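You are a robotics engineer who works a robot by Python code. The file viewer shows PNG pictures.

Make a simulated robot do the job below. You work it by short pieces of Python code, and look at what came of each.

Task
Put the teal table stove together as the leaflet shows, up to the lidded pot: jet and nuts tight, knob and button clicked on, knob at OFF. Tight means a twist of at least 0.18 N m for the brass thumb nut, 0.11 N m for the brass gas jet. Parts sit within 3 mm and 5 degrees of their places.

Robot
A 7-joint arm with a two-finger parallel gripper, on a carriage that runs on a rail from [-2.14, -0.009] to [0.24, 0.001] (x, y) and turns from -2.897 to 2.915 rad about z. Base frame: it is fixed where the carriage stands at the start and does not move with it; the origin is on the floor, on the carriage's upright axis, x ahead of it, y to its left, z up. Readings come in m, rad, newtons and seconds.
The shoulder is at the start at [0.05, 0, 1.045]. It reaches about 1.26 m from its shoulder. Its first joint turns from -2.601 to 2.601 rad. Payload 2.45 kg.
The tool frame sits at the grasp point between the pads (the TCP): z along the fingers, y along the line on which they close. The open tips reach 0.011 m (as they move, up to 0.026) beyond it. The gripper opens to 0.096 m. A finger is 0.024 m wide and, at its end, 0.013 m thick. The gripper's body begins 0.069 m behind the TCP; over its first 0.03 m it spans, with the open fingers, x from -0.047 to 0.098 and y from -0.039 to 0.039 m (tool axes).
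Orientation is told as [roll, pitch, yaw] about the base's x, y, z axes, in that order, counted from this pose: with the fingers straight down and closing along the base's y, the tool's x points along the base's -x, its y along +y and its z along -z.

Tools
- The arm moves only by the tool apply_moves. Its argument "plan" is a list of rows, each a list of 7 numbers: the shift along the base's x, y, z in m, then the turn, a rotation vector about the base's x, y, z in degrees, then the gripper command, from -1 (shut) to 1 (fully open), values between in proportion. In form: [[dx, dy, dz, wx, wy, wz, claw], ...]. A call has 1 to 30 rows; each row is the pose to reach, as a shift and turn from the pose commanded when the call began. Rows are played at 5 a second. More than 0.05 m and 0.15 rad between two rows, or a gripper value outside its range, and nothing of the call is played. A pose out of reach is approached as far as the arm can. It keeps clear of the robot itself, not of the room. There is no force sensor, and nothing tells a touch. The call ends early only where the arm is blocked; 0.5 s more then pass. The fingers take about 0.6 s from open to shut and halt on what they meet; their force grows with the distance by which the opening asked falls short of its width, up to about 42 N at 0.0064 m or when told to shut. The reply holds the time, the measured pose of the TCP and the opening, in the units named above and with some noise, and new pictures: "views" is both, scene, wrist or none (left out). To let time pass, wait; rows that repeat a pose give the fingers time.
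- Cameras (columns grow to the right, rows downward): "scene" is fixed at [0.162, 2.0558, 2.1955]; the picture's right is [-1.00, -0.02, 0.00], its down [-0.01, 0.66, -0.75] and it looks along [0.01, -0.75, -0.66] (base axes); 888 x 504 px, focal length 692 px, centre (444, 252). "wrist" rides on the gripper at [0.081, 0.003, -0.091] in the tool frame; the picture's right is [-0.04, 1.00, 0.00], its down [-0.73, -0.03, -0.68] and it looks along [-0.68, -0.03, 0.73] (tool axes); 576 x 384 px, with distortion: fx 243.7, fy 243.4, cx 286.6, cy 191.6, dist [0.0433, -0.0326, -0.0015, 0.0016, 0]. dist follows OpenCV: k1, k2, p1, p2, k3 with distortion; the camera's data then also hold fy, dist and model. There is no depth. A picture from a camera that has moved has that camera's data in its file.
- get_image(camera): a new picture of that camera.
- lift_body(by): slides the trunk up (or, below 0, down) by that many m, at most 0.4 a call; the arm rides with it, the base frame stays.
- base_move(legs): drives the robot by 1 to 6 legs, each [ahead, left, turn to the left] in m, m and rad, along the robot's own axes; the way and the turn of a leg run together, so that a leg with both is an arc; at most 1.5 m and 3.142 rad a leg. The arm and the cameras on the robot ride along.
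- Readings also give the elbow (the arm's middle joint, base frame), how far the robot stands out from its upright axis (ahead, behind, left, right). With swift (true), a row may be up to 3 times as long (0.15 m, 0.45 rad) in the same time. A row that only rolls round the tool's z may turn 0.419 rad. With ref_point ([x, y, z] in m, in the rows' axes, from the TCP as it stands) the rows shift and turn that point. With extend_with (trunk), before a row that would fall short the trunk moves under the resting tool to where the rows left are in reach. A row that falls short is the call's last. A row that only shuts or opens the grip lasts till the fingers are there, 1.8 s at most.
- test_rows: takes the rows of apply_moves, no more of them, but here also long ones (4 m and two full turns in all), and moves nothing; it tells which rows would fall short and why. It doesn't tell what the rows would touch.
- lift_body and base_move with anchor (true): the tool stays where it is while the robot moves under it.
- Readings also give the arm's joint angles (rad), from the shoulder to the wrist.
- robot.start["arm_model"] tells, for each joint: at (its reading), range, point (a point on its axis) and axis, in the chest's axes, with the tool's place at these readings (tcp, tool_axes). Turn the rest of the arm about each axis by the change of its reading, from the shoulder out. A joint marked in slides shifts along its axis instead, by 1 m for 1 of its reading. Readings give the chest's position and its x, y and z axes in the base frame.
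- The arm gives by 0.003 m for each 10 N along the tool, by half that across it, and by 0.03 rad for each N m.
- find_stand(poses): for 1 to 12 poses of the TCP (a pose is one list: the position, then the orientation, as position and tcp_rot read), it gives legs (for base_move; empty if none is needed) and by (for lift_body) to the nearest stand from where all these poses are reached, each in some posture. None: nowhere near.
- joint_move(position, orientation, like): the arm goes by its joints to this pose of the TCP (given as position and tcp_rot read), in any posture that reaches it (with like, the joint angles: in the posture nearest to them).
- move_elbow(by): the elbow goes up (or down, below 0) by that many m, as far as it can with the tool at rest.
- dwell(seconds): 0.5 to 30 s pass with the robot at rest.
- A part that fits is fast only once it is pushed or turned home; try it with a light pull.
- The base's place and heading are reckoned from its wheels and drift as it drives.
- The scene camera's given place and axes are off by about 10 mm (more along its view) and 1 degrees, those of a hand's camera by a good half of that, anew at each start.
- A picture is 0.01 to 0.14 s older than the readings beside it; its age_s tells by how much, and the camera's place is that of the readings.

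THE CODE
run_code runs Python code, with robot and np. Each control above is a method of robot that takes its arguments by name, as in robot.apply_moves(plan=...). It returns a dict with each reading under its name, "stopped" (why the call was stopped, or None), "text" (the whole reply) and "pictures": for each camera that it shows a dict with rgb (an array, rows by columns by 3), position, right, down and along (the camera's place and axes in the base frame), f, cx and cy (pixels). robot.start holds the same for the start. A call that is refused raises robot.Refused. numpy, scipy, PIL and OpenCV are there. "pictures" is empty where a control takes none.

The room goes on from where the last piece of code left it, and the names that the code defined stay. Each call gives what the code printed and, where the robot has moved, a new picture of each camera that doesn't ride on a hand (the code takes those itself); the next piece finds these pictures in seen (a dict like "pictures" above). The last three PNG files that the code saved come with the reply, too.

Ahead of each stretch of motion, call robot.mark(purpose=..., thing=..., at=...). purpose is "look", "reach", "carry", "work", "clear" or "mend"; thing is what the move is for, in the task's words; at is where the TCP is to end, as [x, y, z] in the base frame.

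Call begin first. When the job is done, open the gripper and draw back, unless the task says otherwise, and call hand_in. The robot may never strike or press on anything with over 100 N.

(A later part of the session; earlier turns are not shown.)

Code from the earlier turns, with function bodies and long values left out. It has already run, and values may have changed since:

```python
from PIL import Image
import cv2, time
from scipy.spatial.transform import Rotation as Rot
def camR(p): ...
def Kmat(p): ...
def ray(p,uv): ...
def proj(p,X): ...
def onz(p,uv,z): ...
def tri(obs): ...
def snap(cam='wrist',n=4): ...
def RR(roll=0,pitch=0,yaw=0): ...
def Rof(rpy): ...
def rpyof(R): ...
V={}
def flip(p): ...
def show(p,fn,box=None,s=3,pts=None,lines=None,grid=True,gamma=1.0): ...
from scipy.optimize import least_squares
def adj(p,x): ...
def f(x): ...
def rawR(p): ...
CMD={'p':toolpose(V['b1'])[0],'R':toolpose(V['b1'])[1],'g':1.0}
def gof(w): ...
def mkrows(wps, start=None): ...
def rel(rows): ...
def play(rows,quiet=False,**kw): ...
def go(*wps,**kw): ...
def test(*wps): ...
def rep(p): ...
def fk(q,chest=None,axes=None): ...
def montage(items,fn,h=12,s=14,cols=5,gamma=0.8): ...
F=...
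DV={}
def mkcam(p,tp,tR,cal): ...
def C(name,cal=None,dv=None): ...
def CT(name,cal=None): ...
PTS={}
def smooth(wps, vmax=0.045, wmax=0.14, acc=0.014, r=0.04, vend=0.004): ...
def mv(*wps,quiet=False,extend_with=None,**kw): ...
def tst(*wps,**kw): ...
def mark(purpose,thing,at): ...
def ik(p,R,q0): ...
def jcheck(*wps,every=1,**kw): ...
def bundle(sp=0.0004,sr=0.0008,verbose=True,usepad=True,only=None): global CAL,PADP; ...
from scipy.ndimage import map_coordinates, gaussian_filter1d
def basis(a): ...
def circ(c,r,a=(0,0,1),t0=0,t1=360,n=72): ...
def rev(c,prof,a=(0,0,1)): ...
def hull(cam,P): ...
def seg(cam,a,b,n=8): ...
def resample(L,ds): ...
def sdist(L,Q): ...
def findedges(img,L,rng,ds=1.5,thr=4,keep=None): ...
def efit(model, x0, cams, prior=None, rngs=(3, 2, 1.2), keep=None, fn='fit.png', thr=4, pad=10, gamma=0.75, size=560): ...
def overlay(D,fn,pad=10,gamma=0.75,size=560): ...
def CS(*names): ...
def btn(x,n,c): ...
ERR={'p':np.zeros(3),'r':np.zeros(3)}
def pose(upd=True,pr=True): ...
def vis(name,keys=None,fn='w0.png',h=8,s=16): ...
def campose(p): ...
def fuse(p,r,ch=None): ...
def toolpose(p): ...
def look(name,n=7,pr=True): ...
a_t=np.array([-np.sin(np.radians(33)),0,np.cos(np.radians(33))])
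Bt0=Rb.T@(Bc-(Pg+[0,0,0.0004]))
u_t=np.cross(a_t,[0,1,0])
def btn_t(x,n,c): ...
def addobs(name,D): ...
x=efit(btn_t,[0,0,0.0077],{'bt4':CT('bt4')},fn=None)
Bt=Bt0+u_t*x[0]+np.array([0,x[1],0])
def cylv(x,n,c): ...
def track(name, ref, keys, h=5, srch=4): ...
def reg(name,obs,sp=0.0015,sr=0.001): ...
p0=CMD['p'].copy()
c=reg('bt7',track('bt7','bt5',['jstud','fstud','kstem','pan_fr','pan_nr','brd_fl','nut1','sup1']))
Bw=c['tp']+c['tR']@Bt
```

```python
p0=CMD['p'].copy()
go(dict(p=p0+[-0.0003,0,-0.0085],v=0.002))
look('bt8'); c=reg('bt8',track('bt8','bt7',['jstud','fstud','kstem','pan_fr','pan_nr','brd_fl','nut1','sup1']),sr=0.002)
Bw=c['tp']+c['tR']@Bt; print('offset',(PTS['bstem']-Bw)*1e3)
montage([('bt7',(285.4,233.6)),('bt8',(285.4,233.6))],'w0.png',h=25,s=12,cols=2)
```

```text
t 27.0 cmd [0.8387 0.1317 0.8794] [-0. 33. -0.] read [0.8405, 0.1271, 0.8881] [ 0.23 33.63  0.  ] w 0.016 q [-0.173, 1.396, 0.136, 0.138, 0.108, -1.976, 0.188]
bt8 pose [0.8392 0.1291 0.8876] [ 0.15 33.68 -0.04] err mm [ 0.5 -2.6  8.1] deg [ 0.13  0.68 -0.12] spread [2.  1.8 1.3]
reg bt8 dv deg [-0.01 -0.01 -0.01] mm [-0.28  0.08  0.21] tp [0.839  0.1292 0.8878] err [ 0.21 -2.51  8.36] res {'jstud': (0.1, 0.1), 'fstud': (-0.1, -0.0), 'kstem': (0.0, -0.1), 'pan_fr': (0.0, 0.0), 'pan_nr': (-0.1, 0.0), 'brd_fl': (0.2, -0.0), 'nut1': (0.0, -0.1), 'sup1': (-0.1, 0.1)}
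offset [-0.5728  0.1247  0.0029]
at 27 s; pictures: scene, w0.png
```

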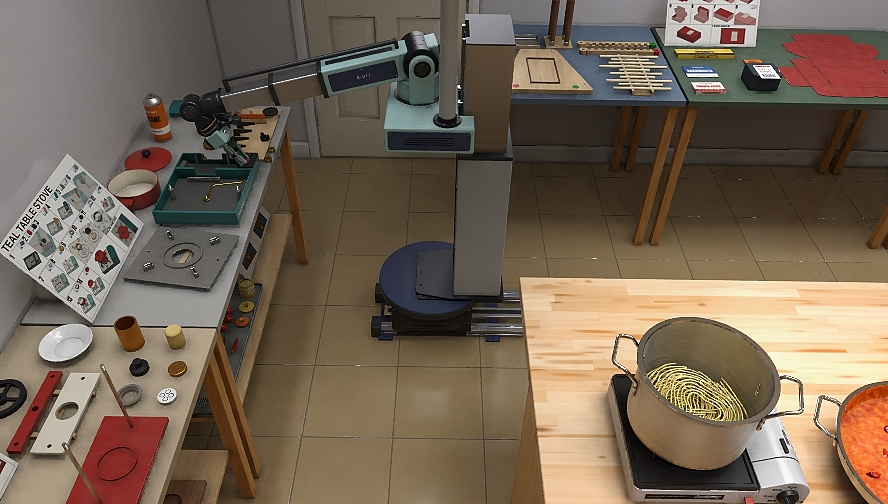

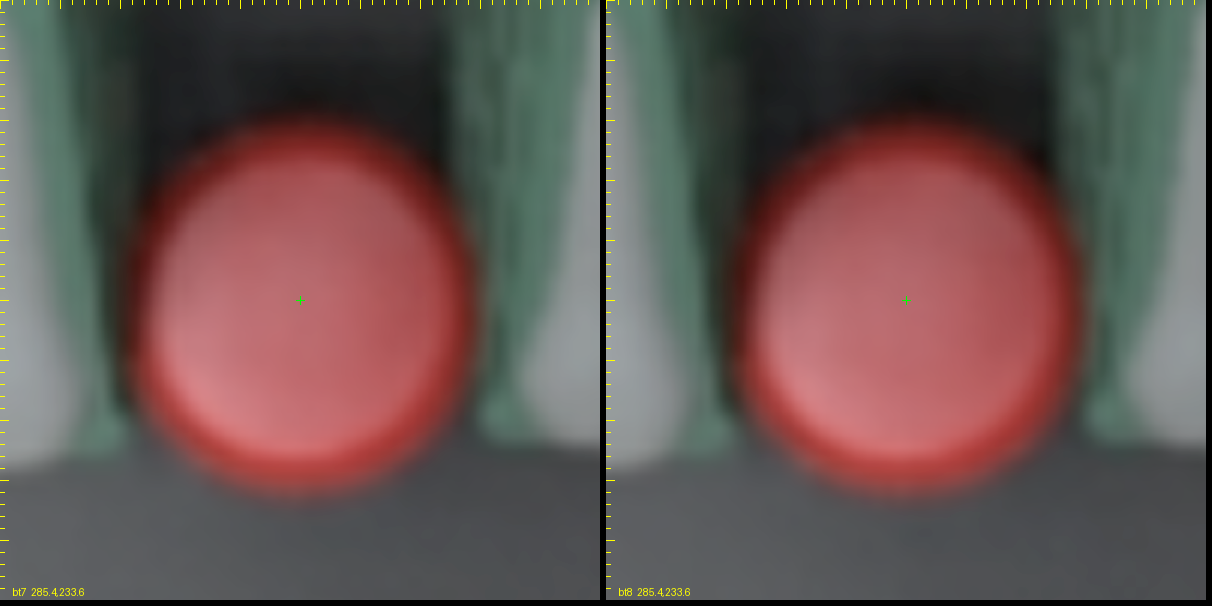

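```python
p0=CMD['p'].copy()
mark('work','red button (light pull)',p0+[0,0,0.012])
go(dict(p=p0+[0,0,0.0062],n=2),dict(g=gof(0.0154)))
go(dict(p=p0+[0,0,0.0062+0.005],v=0.002))
look('bt9'); c=reg('bt9',track('bt9','bt7',['jstud','fstud','kstem','pan_fr','pan_nr','brd_fl','nut1','sup1']),sr=0.002)
Bw=c['tp']+c['tR']@Bt; print('offset',(PTS['bstem']-Bw)*1e3)
montage([('bt8',(285.4,233.6)),('bt9',(285.4,233.6))],'w0.png',h=25,s=14,cols=2)
```

```text
t 28.3 cmd [0.8387 0.1317 0.8856] [-0. 33. -0.] read [0.8406, 0.1265, 0.8891] [ 0.17 33.12  0.  ] w 0.0154 q [-0.173, 1.4, 0.134, 0.138, 0.106, -1.967, 0.188]
t 29.3 cmd [0.8387 0.1317 0.8906] [-0. 33. -0.] read [0.8394, 0.1286, 0.8929] [ 0.11 33.12  0.  ] w 0.0158 q [-0.173, 1.405, 0.134, 0.136, 0.106, -1.974, 0.188]
bt9 pose [0.8388 0.1288 0.8928] [ 0.1  33.1  -0.02] err mm [ 0.  -2.9  2.2] deg [ 0.08  0.1  -0.08] spread [0.3 1.4 0.9]
reg bt9 dv deg [-0.02  0.05 -0.1 ] mm [ 0.92 -0.17 -0.44] tp [0.8397 0.1286 0.8923] err [ 0.96 -3.03  1.71] res {'jstud': (-0.0, 0.0), 'fstud': (-0.0, 0.0), 'kstem': (-0.1, 0.0), 'pan_fr': (-0.1, -0.0), 'pan_nr': (0.2, -0.3), 'brd_fl': (0.2, 0.1), 'nut1': (0.0, 0.1), 'sup1': (-0.0, 0.1)}
offset [-1.5049  0.6434 -4.3847]
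at 29 s; pictures: scene, w0.png
```

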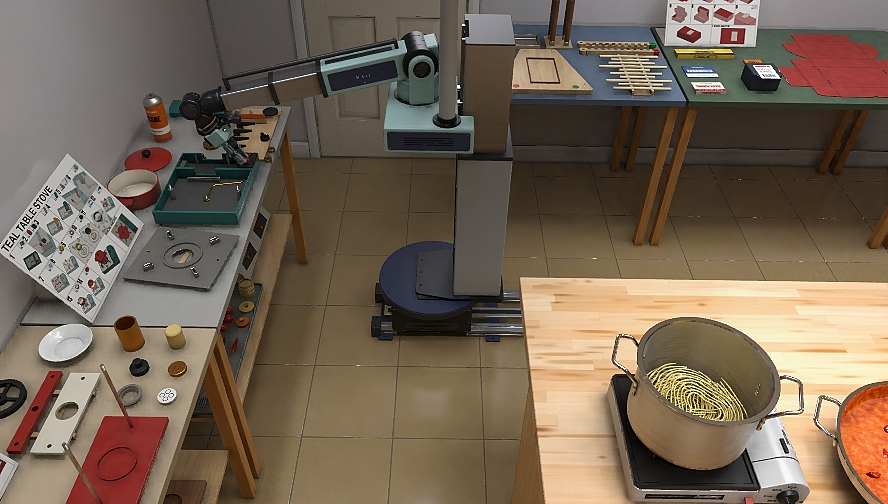

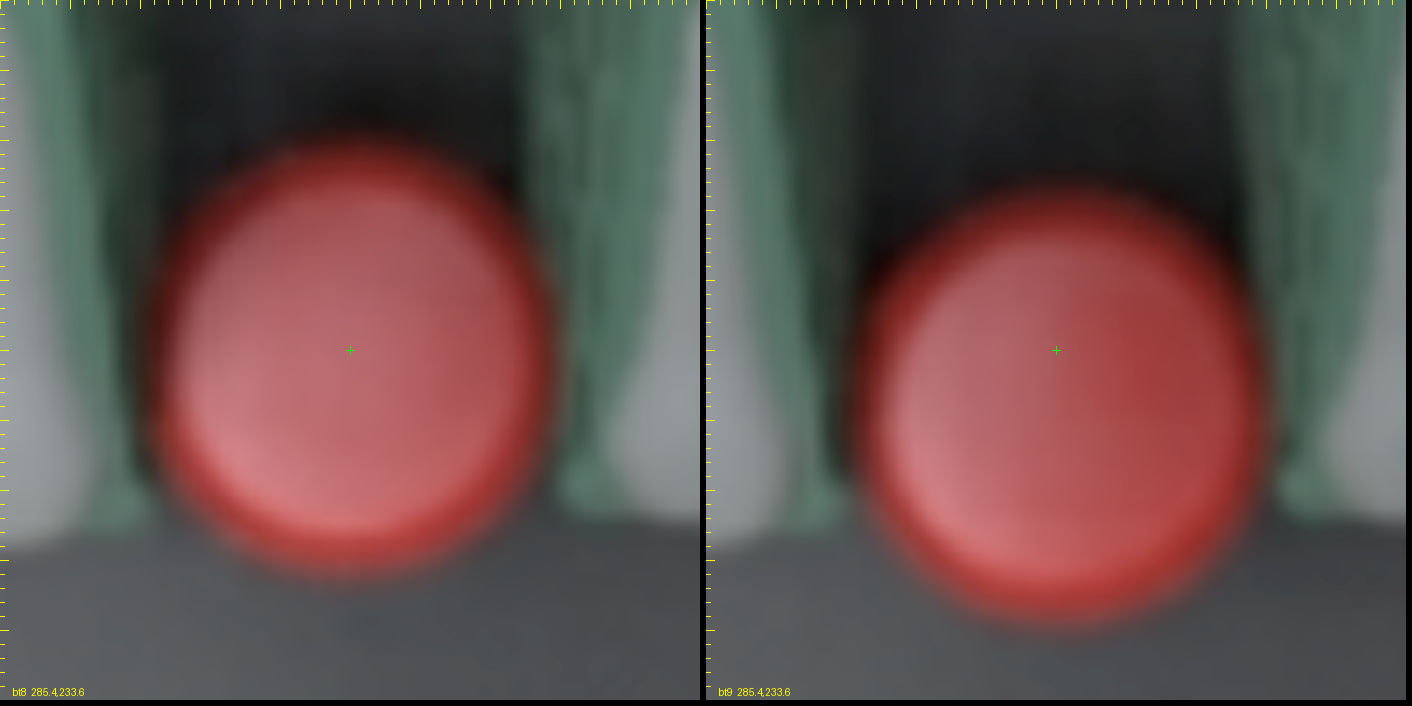

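```python
def redblob(name,ctr,h=24,th=0.5):
    im=V[name]['rgb'].astype(float); s=8
    M=np.array([[s,0,-(ctr[0]-h)*s],[0,s,-(ctr[1]-h)*s]],float); o=cv2.warpAffine(im,M,(2*h*s,2*h*s),flags=cv2.INTER_CUBIC)
    red=(o[...,0]-o[...,1])/(o[...,0]+o[...,1]+20)
    m=(red>0.15).astype(np.uint8); cs,_=cv2.findContours(m,cv2.RETR_EXTERNAL,cv2.CHAIN_APPROX_NONE); cn=max(cs,key=len)
    (a,b),(d1,d2),an=cv2.fitEllipse(cn); print(name,'ctr',round(a/s+ctr[0]-h,2),round(b/s+ctr[1]-h,2),'axes',round(d1/s,2),round(d2/s,2),round(an))
for n in ['bt5','bt6','bt7','bt8','bt9']: redblob(n,(285,235))
S1=snap('scene',8); Image.fromarray(S1['rgb'][135:180,220:280]).resize((1200,900),Image.BICUBIC).save('s1.png')
show(V['bt9'],'w0.png',box=(220,170,400,280),s=8,gamma=0.6)
```

```text
bt5 ctr 285.48 233.66 axes 30.46 32.69 5
bt6 ctr 285.45 234.07 axes 30.49 33.12 3
bt7 ctr 285.41 233.99 axes 30.55 33.35 2
bt8 ctr 285.41 233.99 axes 30.53 33.36 2
bt9 ctr 285.66 237.36 axes 31.25 33.35 176
at 29 s; pictures: s1.png, w0.png
```

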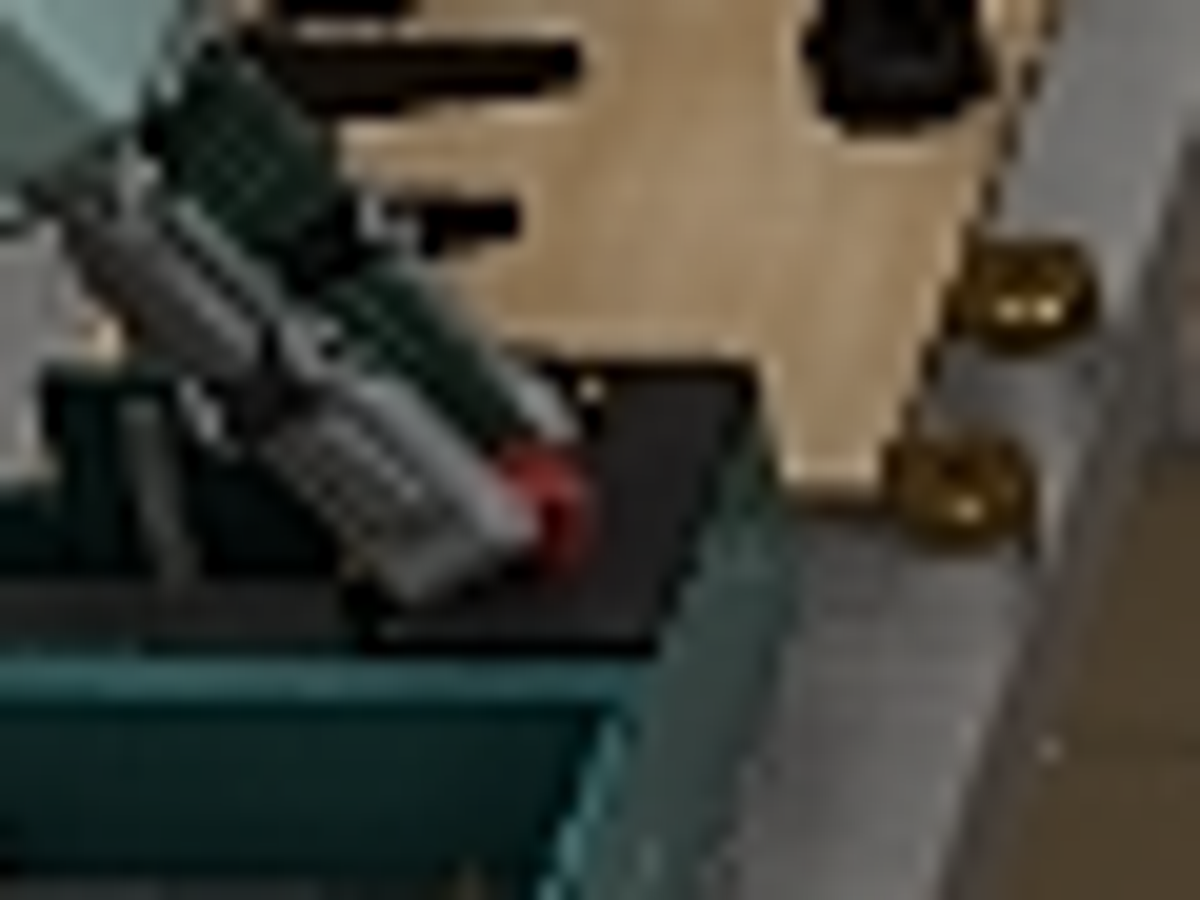

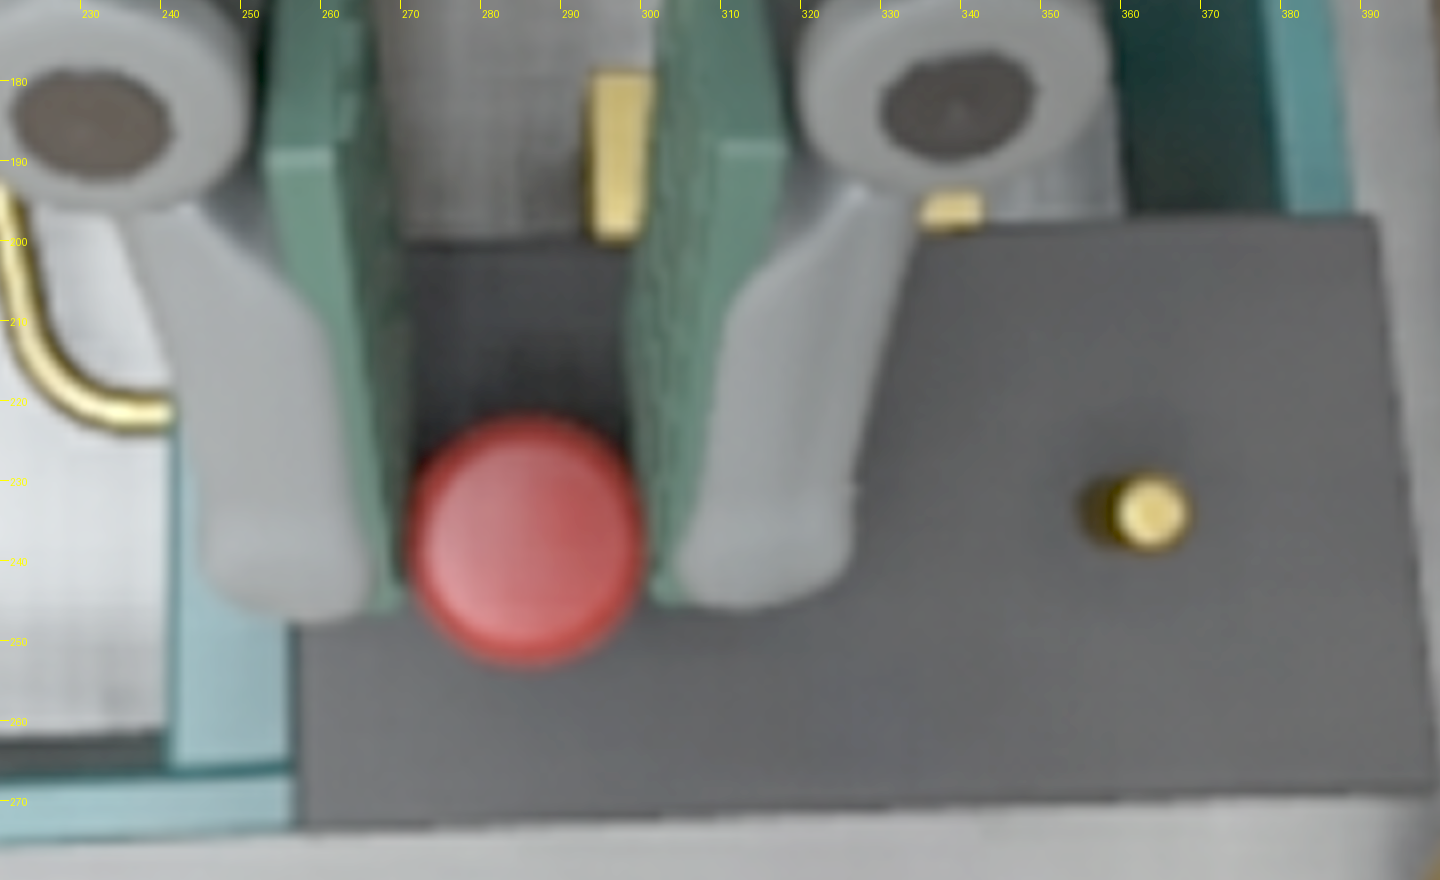

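```python
p0=CMD['p'].copy()
tgt=np.array([*PTS['bstem'][:2],0.8905])-[0.0,-0.0026,0.002]
mark('mend','red button',tgt)
rows=mkrows([dict(p=p0+[-0.0008,0.0004,-0.0035],n=2),dict(g=gof(0.027))])
play(rows,quiet=True)
mv(dict(p=(p0+tgt)/2+[0,0,0.002],R=RR(0,17,0)),dict(p=tgt,R=RR()),acc=0.014)
look('bt10'); show(V['bt10'],'w0.png'); show(V['bt10'],'w1.png',box=(220,170,400,280),s=8,gamma=0.6)
```

```text
t 31.9 cmd [0.8204 0.132  0.8885] [ 0.  0. -0.] read [0.8218, 0.1281, 0.891] [0.06 0.11 0.  ] w 0.0268 q [-0.215, 1.424, 0.066, 0.068, 0.002, -1.424, 0.216]
bt10 pose [0.8211 0.1293 0.891 ] [0.11 0.07 0.04] err mm [ 0.7 -2.7  2.5] deg [0.11 0.07 0.04] spread [2.2 0.4 1. ]
at 32 s; pictures: scene, w0.png, w1.png
```

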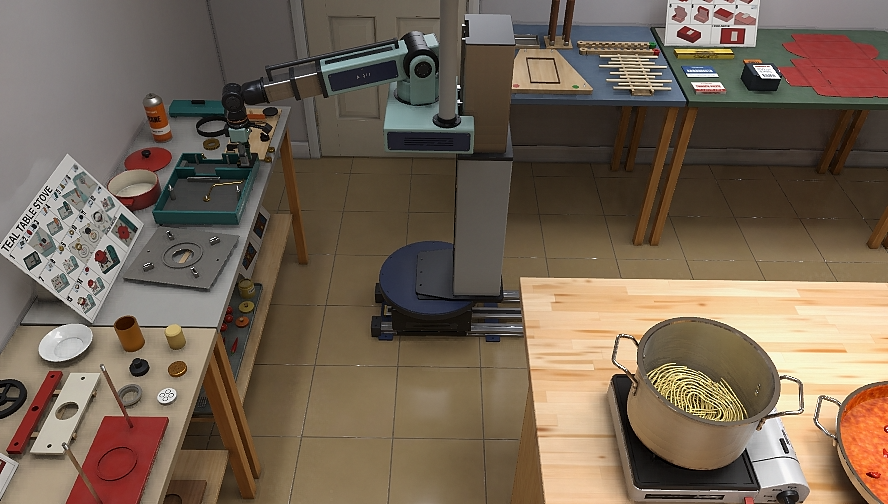

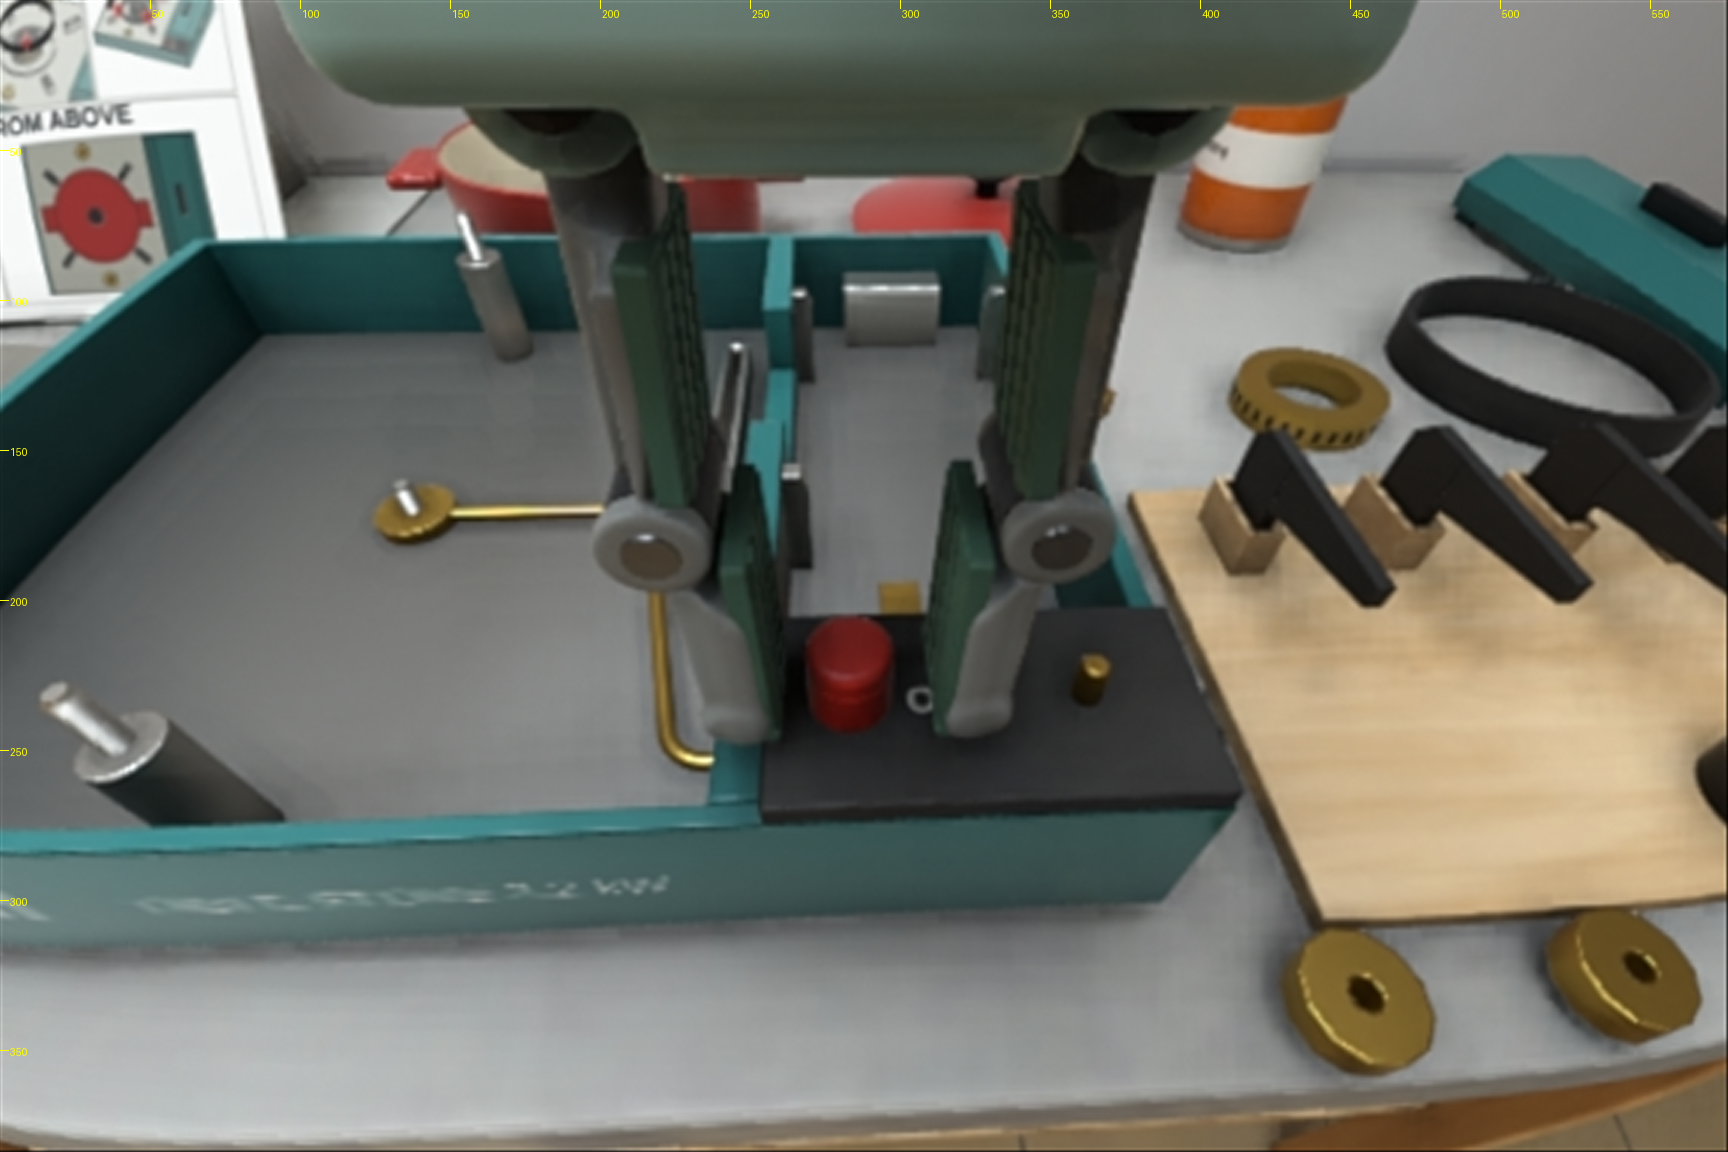

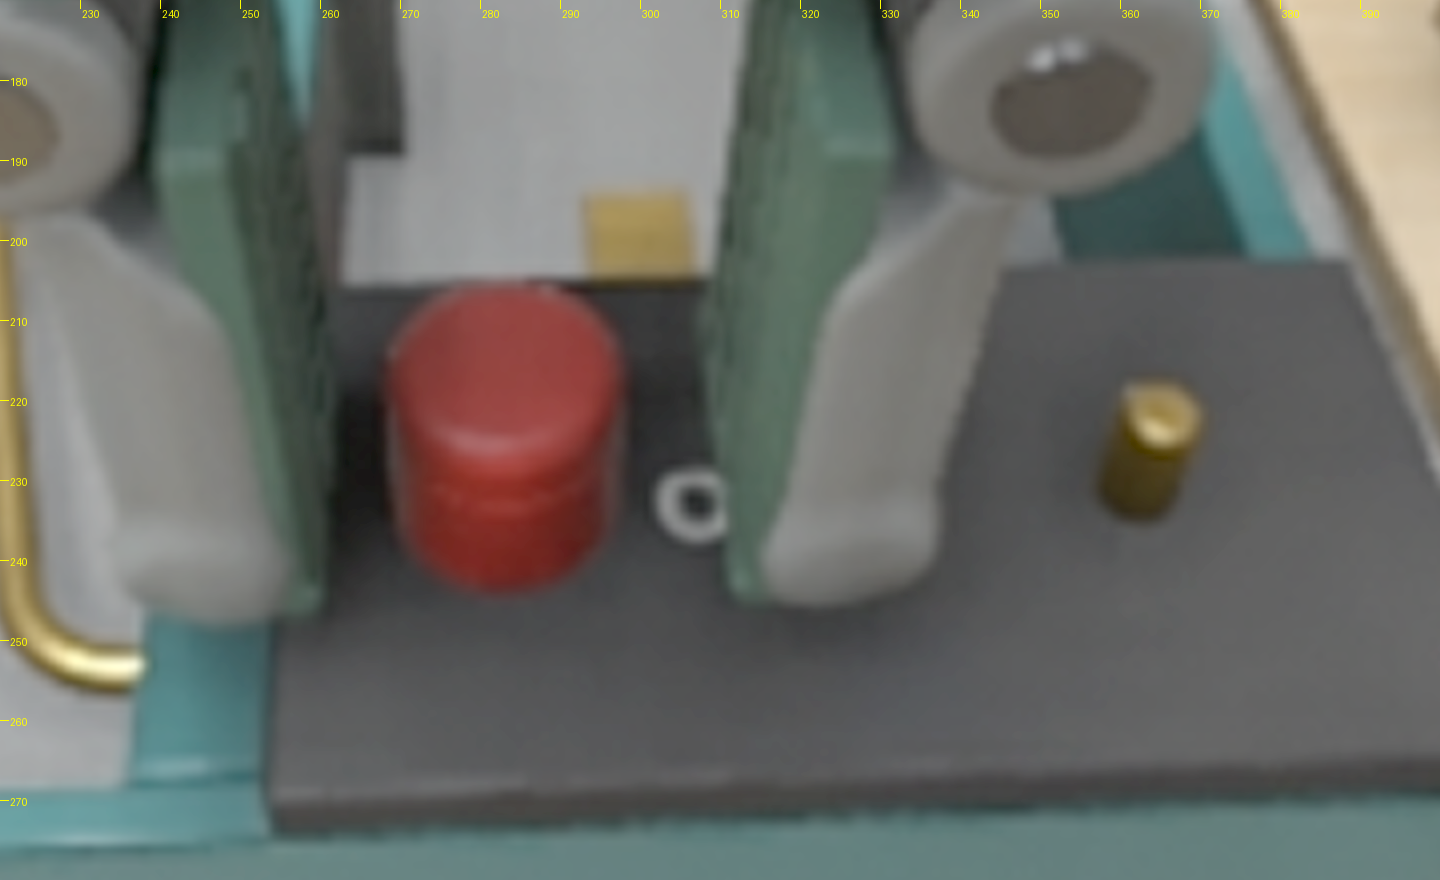

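```python
o=vis('bt10',['jstud','fstud','rstud','kstem','pan_fr','pan_nr','brd_fl','nut1','sup1','sup2','bodyc'])
ob=track('bt10','bt5',['jstud','fstud','kstem','pan_fr','pan_nr','brd_fl','nut1']); print(ob)
```

```text
drop fstud 0.45
drop pan_fr 0.84
drop pan_nr 0.82
{'jstud': (np.float64(134.0730807335582), np.float64(164.62583699529833)), 'kstem': (np.float64(365.68026598499154), np.float64(222.27656029316154)), 'brd_fl': (np.float64(377.2219586081767), np.float64(164.03961984591078)), 'nut1': (np.float64(546.5663894274792), np.float64(322.37788298433))}
at 32 s; pictures: w0.png
```

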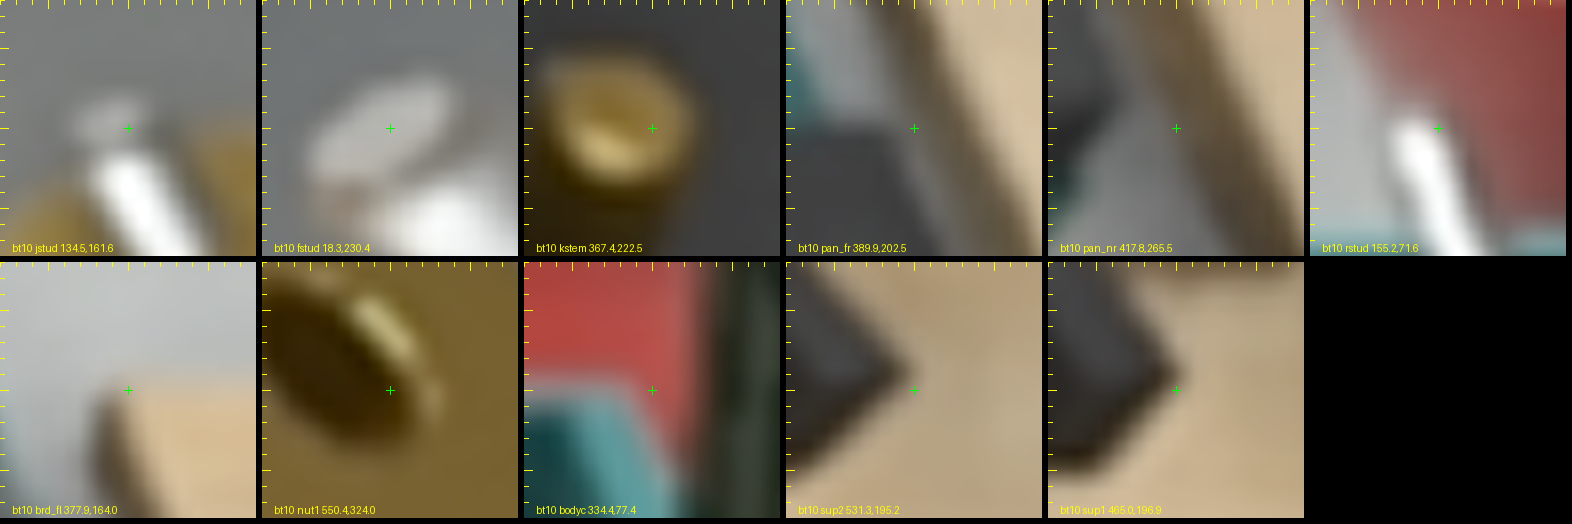

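```python
addobs('bt10',dict(jstud=(133.4,161.2),fstud=(17.7,230.3),kstem=(365.3,221.9),pan_fr=(388.3,202.0),pan_nr=(414.5,263.9),rstud=(153.8,70.9),brd_fl=(376.9,163.6),nut1=(546.8,322.2),bodyc=(332.4,76.9)))
bundle(sp=0.0008,only=['bstem','kstem','jstud','fstud','rstud','pan_fr','pan_nr','nut1','bodyc','brd_fl'])
def btn_up(x,n,c): return [hull(c,rev(x[:3],[(x[3],0),(x[3],x[4]-0.001),(x[3]-0.001,x[4])]))]
x=efit(btn_up,[*PTS['bstem'][:2],0.860,0.0078,0.016],CS('bt10'),prior=[0.0001,0.002,0.005,0.001,0.003])
print('bottom above panel',x[2]-PTS['pan_fr'][2],'top',x[2]+x[4]-PTS['pan_fr'][2],C('bt10')['tp'])
```

```text
cal deg [ 0.5253 -0.7605 -0.0379] +- [0.0596 0.0671 0.0714] mm [-0.669  -0.7847  2.843 ] +- [0.5316 0.1729 0.7065] pad [0.0235 0.0229 0.0431 0.0486 0.0499 0.0106 0.0153 0.0166 0.0258] cost 77.17614378191846 128
b1 [0.017 0.008 0.015] [-1.09  1.25  0.04]
bt1 [ 0.01  -0.005 -0.021] [ 0.   -0.56  0.08]
bt10 [-0.018  0.038 -0.048] [-0.56 -0.81  0.12]
bt2 [ 0.003 -0.005  0.013] [ 0.18 -0.52  0.25]
bt5 [ 0.021 -0.035  0.023] [ 0.76  0.58 -0.47]
leaf [0.005 0.002 0.001] [-0.01  0.16 -0.4 ]
st1 [-0.02   0.002 -0.012] [ 0.6  -0.41  0.05]
st2 [-0.001  0.001  0.035] [-0.03  0.32  0.63]
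start [ 0.032 -0.032 -0.065] [ 0.47  0.89 -0.28]
jstud [0.9282 0.2693 0.8276] [0.6 0.7 0.8] {'st1': (0.0, 0.1), 'st2': (0.1, 0.0), 'bt5': (-0.1, -0.3), 'bt10': (0.1, 0.1)}
fstud [0.8199 0.2688 0.8708] [0.5 0.7 0.7] {'st1': (0.1, -0.1), 'st2': (0.2, 0.1), 'bt5': (0.1, 0.1), 'bt10': (-0.0, -0.2)}
bstem [0.8204 0.1296 0.8681] [0.5 0.5 0.7] {'st1': (-0.2, -0.1), 'st2': (-0.2, -0.3), 'start': (0.1, 0.2), 'bt5': (-0.0, 0.2)}
kstem [0.8205 0.0836 0.8683] [0.5 0.5 0.7] {'st1': (0.0, -0.1), 'st2': (-0.0, -0.1), 'start': (0.2, 0.2), 'bt5': (0.0, 0.3), 'bt10': (-0.2, -0.1)}
pan_fr [0.8432 0.0603 0.8583] [0.5 0.5 0.7] {'st1': (-0.2, -0.1), 'st2': (-0.0, -0.4), 'start': (0.2, 0.2), 'bt5': (0.3, 0.3), 'bt10': (-0.4, -0.1)}
pan_nr [0.7995 0.0602 0.8583] [0.6 0.5 0.7] {'st2': (-0.1, 0.1), 'start': (-0.2, -0.0), 'bt5': (-0.1, -0.2), 'bt10': (0.2, 0.1)}
rstud [1.0369 0.27   0.8693] [0.8 0.7 0.7] {'st2': (0.1, 0.1), 'start': (-0.1, -0.8), 'bt10': (0.1, 0.1)}
brd_fl [0.9429 0.0246 0.8063] [0.7 0.5 0.8] {'st1': (0.2, 0.2), 'b1': (0.1, 0.1), 'bt5': (0.0, -0.2), 'bt10': (-0.3, -0.1)}
nut1 [ 0.7788 -0.0356  0.8132] [0.6 0.5 0.7] {'start': (-0.1, -0.2), 'st2': (-0.2, -0.0), 'bt5': (-0.3, -0.2), 'bt10': (0.3, 0.2)}
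bodyc [1.0574 0.0607 0.8535] [0.9 0.6 0.8] {'st1': (-0.3, 0.0), 'b1': (-0.1, -0.2), 'bt10': (0.4, 0.2)}
[[-0.2, 0.0], [-0.1, 0.1], [-0.0, 0.2], [0.3, -0.6], [-0.4, 0.3], [-0.2, 1.3], [0.0, 0.3], [0.5, -0.5]]
[[-0.3, -0.1], [-0.2, -0.5], [0.7, -0.2], [-0.1, 0.7], [-0.3, -0.0], [-0.4, -0.3], [0.9, -0.7], [-0.2, 0.5]]
fit [0.8204 0.1297 0.8609 0.008  0.0157] sd [0.0001 0.0002 0.0006 0.0002 0.0009] rms px 0.44 n 80
bottom above panel 0.0025689823620832497 top 0.018258600500219546 [0.8205 0.1285 0.8911]
at 32 s; pictures: fit.png
```

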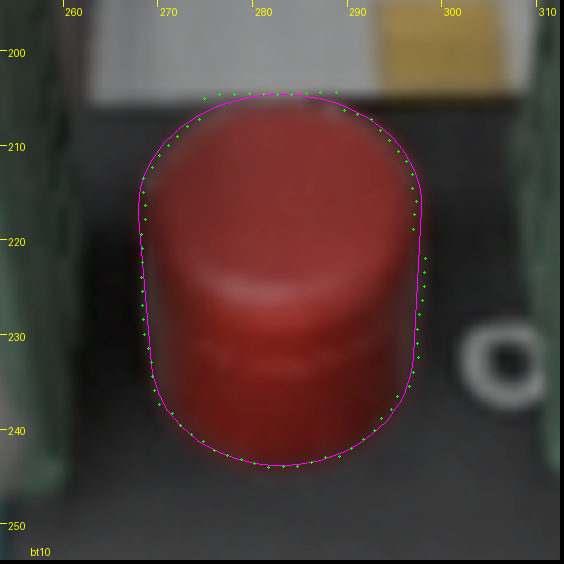

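```python
KS=['jstud','fstud','kstem','pan_fr','pan_nr','rstud','brd_fl','nut1','bodyc','sup1','sup2']
p0=CMD['p']+[0,0.0011,0]
mark('work','red button',p0+[0,0,-0.002])
go(dict(p=p0,g=gof(0.021)),dict(g=gof(0.0085)))
look('bt11'); c=reg('bt11',track('bt11','bt10',KS)); x1=efit(btn_up,x,CS('bt11'),prior=[0.0001,0.002,0.005,0.0001,0.0001],fn=None)
go(dict(p=p0+[0,0,-0.011],v=0.0025))
look('bt12'); c=reg('bt12',track('bt12','bt10',KS)); x2=efit(btn_up,x+[0,0,-0.001,0,0],CS('bt12'),prior=[0.0001,0.002,0.005,0.0001,0.0001],fn=None)
montage([('bt10',(284,225)),('bt11',(284,225)),('bt12',(284,225))],'w0.png',h=28,s=10,cols=3,gamma=0.6)
```

```text
t 32.6 cmd [0.8204 0.1331 0.8885] [ 0.  0. -0.] read [0.8218, 0.1293, 0.8919] [-0.06  0.    0.  ] w 0.016 q [-0.216, 1.424, 0.066, 0.068, 0.0, -1.424, 0.22]
bt11 pose [0.821  0.1301 0.8912] [-0.05  0.01 -0.02] err mm [ 0.6 -2.9  2.7] deg [-0.05  0.01 -0.02] spread [2.1 0.8 0.2]
drop bodyc 0.73
reg bt11 dv deg [0.06 0.01 0.01] mm [-0.46 -0.17  0.04] tp [0.8206 0.13   0.8912] err [ 0.17 -3.1   2.73] res {'jstud': (0.0, 0.1), 'fstud': (-0.0, -0.1), 'kstem': (-0.3, -0.1), 'pan_fr': (0.5, 0.5), 'pan_nr': (0.4, -0.4), 'rstud': (-0.1, 0.1), 'brd_fl': (-0.2, -0.5), 'nut1': (-0.1, 0.3), 'sup1': (-0.1, 0.1), 'sup2': (-0.1, 0.1)}
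fit [0.8204 0.13   0.8607 0.008  0.0157] sd [0.0001 0.0002 0.0004 0.0001 0.0001] rms px 0.46 n 75
t 34.1 cmd [0.8204 0.1331 0.8775] [ 0.  0. -0.] read [0.8215, 0.1285, 0.8892] [ 0.06 -0.11  0.  ] w 0.0154 q [-0.216, 1.417, 0.066, 0.068, -0.002, -1.417, 0.218]
bt12 pose [0.8211 0.1292 0.8875] [-0.02 -0.13 -0.02] err mm [ 0.7 -3.8 10. ] deg [-0.02 -0.13 -0.02] spread [0.6 0.8 1.4]
drop bodyc 0.74
reg bt12 dv deg [0.02 0.03 0.09] mm [-0.57  0.15  0.56] tp [0.8205 0.1294 0.8881] err [ 0.08 -3.68 10.61] res {'jstud': (0.1, 0.2), 'fstud': (-0.1, 0.0), 'kstem': (-0.4, -0.2), 'pan_fr': (0.9, 0.5), 'pan_nr': (0.6, -1.0), 'rstud': (-0.1, 0.0), 'brd_fl': (-0.3, -0.5), 'nut1': (0.0, 0.3), 'sup1': (-0.2, 0.1), 'sup2': (-0.2, 0.1)}
fit [0.8204 0.1295 0.8596 0.008  0.0157] sd [0.0001 0.0002 0.0004 0.0001 0.0001] rms px 0.55 n 69
at 34 s; pictures: scene, w0.png
```

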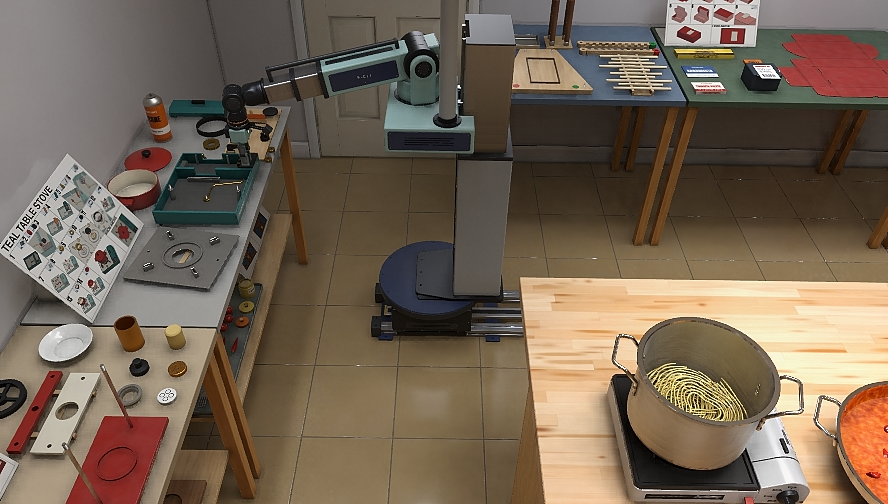

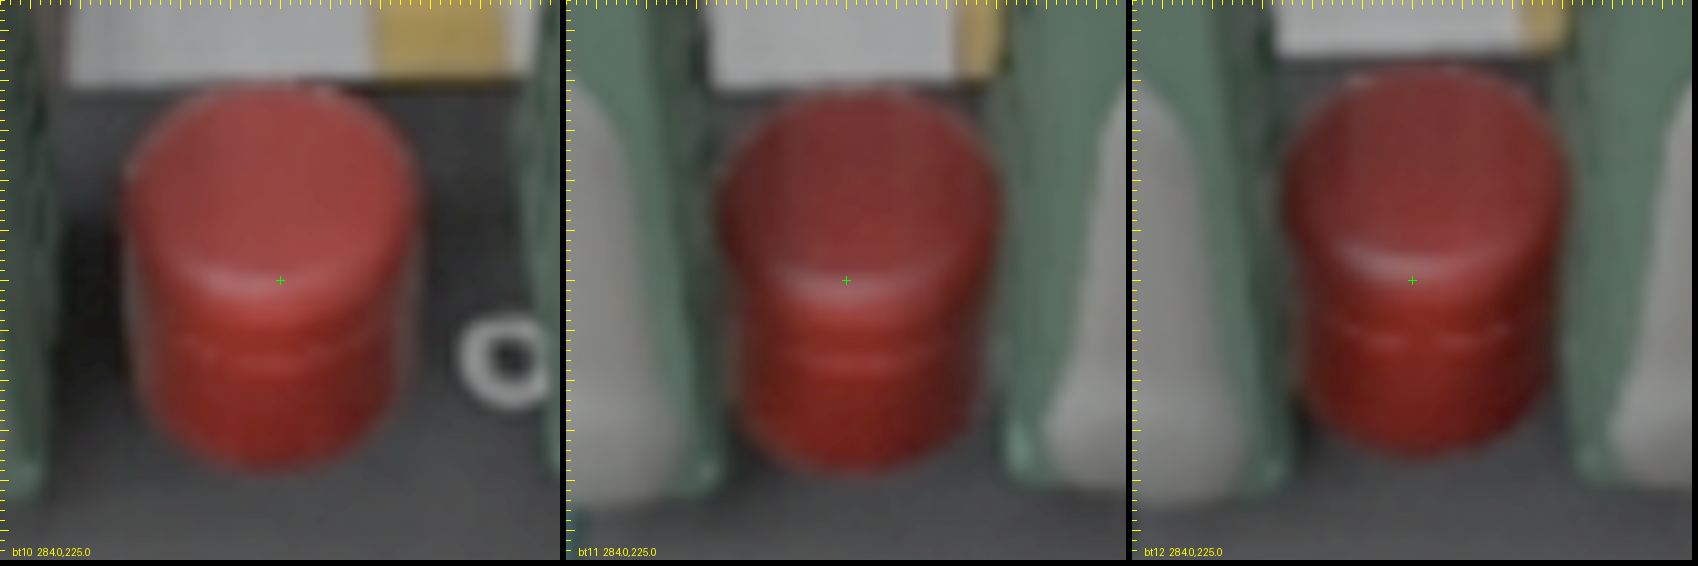

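```python
p0=CMD['p'].copy()
mark('work','red button (light pull)',p0+[0,0,0.014])
go(dict(p=p0+[0,0,0.0075],n=2),dict(g=gof(0.0154)),dict(p=p0+[0,0,0.0135],v=0.002))
look('bt13'); c=reg('bt13',track('bt13','bt10',KS)); x3=efit(btn_up,x+[0,0,0.0005,0,0],CS('bt13'),prior=[0.0001,0.002,0.005,0.0001,0.0001],fn=None,rngs=(5,3,2,1.2))
montage([('bt11',(284,225)),('bt12',(284,225)),('bt13',(284,225))],'w0.png',h=28,s=10,cols=3,gamma=0.6)
```

```text
t 35.8 cmd [0.8204 0.1331 0.891 ] [ 0.  0. -0.] read [0.8222, 0.1289, 0.8932] [-0.06  0.    0.11] w 0.0161 q [-0.216, 1.428, 0.066, 0.068, -0.002, -1.428, 0.218]
bt13 pose [0.8221 0.1297 0.8931] [-0.14 -0.01  0.06] err mm [ 1.7 -3.3  2.1] deg [-0.14 -0.01  0.06] spread [0.4 0.8 1.1]
drop bodyc 0.74
reg bt13 dv deg [0.04 0.02 0.02] mm [-0.63  0.01 -0.8 ] tp [0.8215 0.1297 0.8923] err [ 1.05 -3.33  1.34] res {'jstud': (0.0, 0.0), 'fstud': (0.1, 0.1), 'kstem': (0.2, -0.4), 'pan_fr': (-0.2, -0.0), 'pan_nr': (0.3, -0.1), 'rstud': (-0.1, 0.0), 'brd_fl': (-0.3, -0.5), 'nut1': (0.0, 0.6), 'sup1': (-0.2, 0.1), 'sup2': (-0.1, 0.2)}
fit [0.8204 0.1307 0.8601 0.0088 0.0157] sd [0.0001 0.0002 0.0004 0.0002 0.0001] rms px 1.6 n 66
at 36 s; pictures: scene, w0.png
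```

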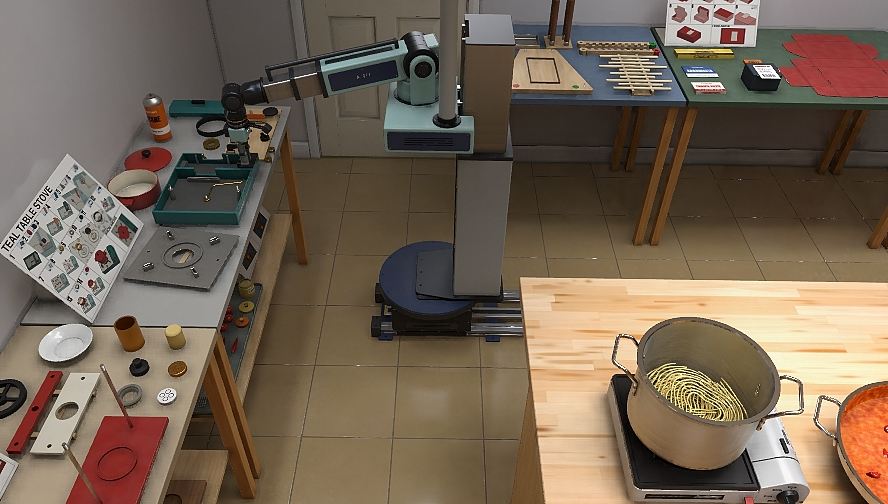

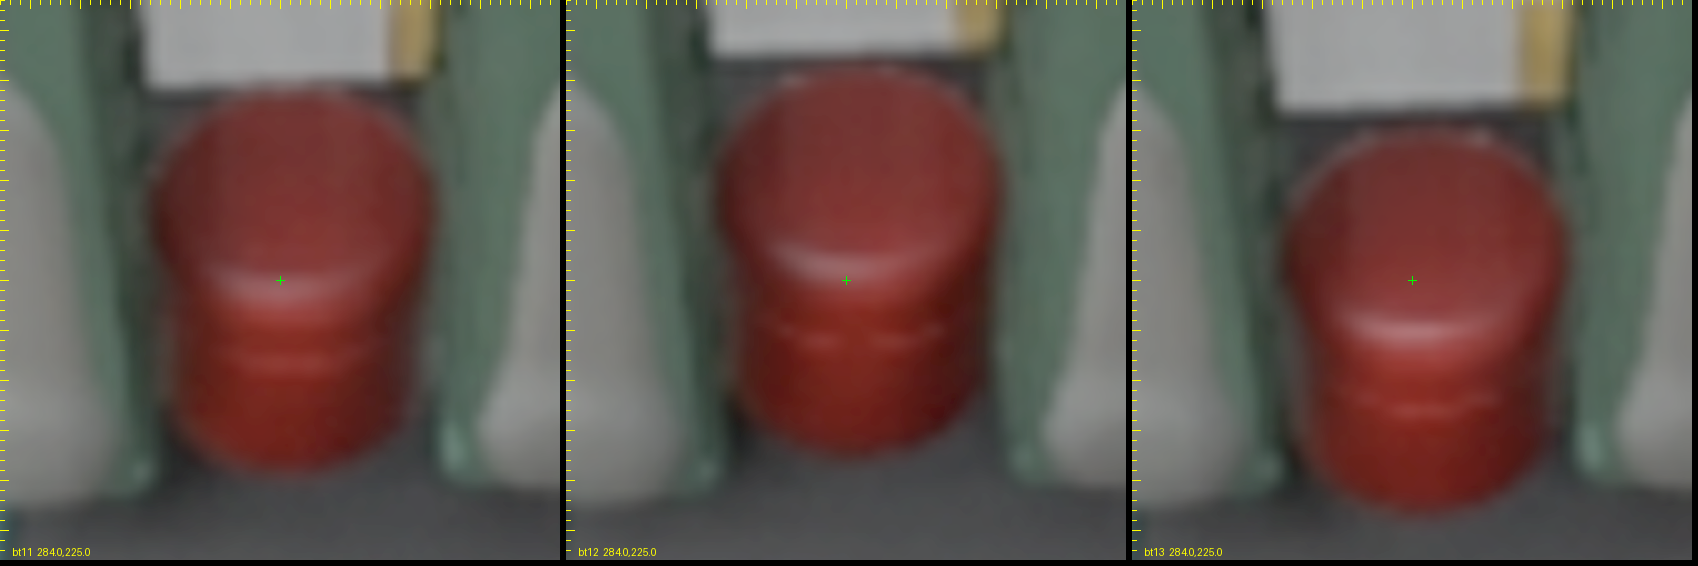

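```python
def box3(c,ex,ey,ez,yaw=0):
    Rz=Rot.from_euler('z',yaw).as_matrix()
    return np.array([np.array(c)+Rz@np.array([a,b,h]) for a in ex for b in ey for h in ez])
def boxlines(cam,P,top=True):
    idx=[(1,3),(3,7),(7,5),(5,1)]+([] if top else [(0,1),(2,3),(4,5),(6,7),(0,2),(2,6),(6,4),(4,0)])
    return [seg(cam,P[a],P[b]) for a,b in idx]
def knob(x,n,c):
    ctr=x[:3]; r,h1,h2,w,yaw=x[3:8]
    P=np.vstack([rev(ctr,[(r,0),(r,h1)]),box3(ctr,(-r+0.001,r-0.001),(-w/2,w/2),(h1,h2),yaw)])
    return [hull(c,P)]
xk=efit(knob,[0.8155,-0.1055,0.8062,0.0165,0.013,0.024,0.008,np.radians(148)],CS('start','st1','st2','bt1','bt5'),prior=[.01,.01,.003,.003,.005,.005,.003,.3])
print(np.degrees(xk[7]),PTS['white'])
for n,a,b in [('start',(225,259.3),(218,268.3)),('st1',(565.8,357.7),(566.6,374.4))]:
    A_,B_=onz(C(n),a,PTS['white'][2]),onz(C(n),b,PTS['white'][2]); print(n,A_,B_,np.degrees(np.arctan2(*(B_-A_)[1::-1])))
```

```text
fit [ 0.8151 -0.1056  0.807   0.0165  0.0109  0.0249  0.0015  2.6386] sd [0.0001 0.0002 0.0002 0.0002 0.0006 0.0004 0.0015 0.0402] rms px 0.44 n 361
151.17778798251092 [ 0.8083 -0.1011  0.8312]
start [ 0.8142 -0.1047  0.8312] [ 0.8023 -0.0978  0.8312] 149.8087088718806
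st1 [ 0.8148 -0.1047  0.8312] [ 0.8016 -0.0975  0.8312] 151.59100796197012
at 36 s; pictures: fit.png
```

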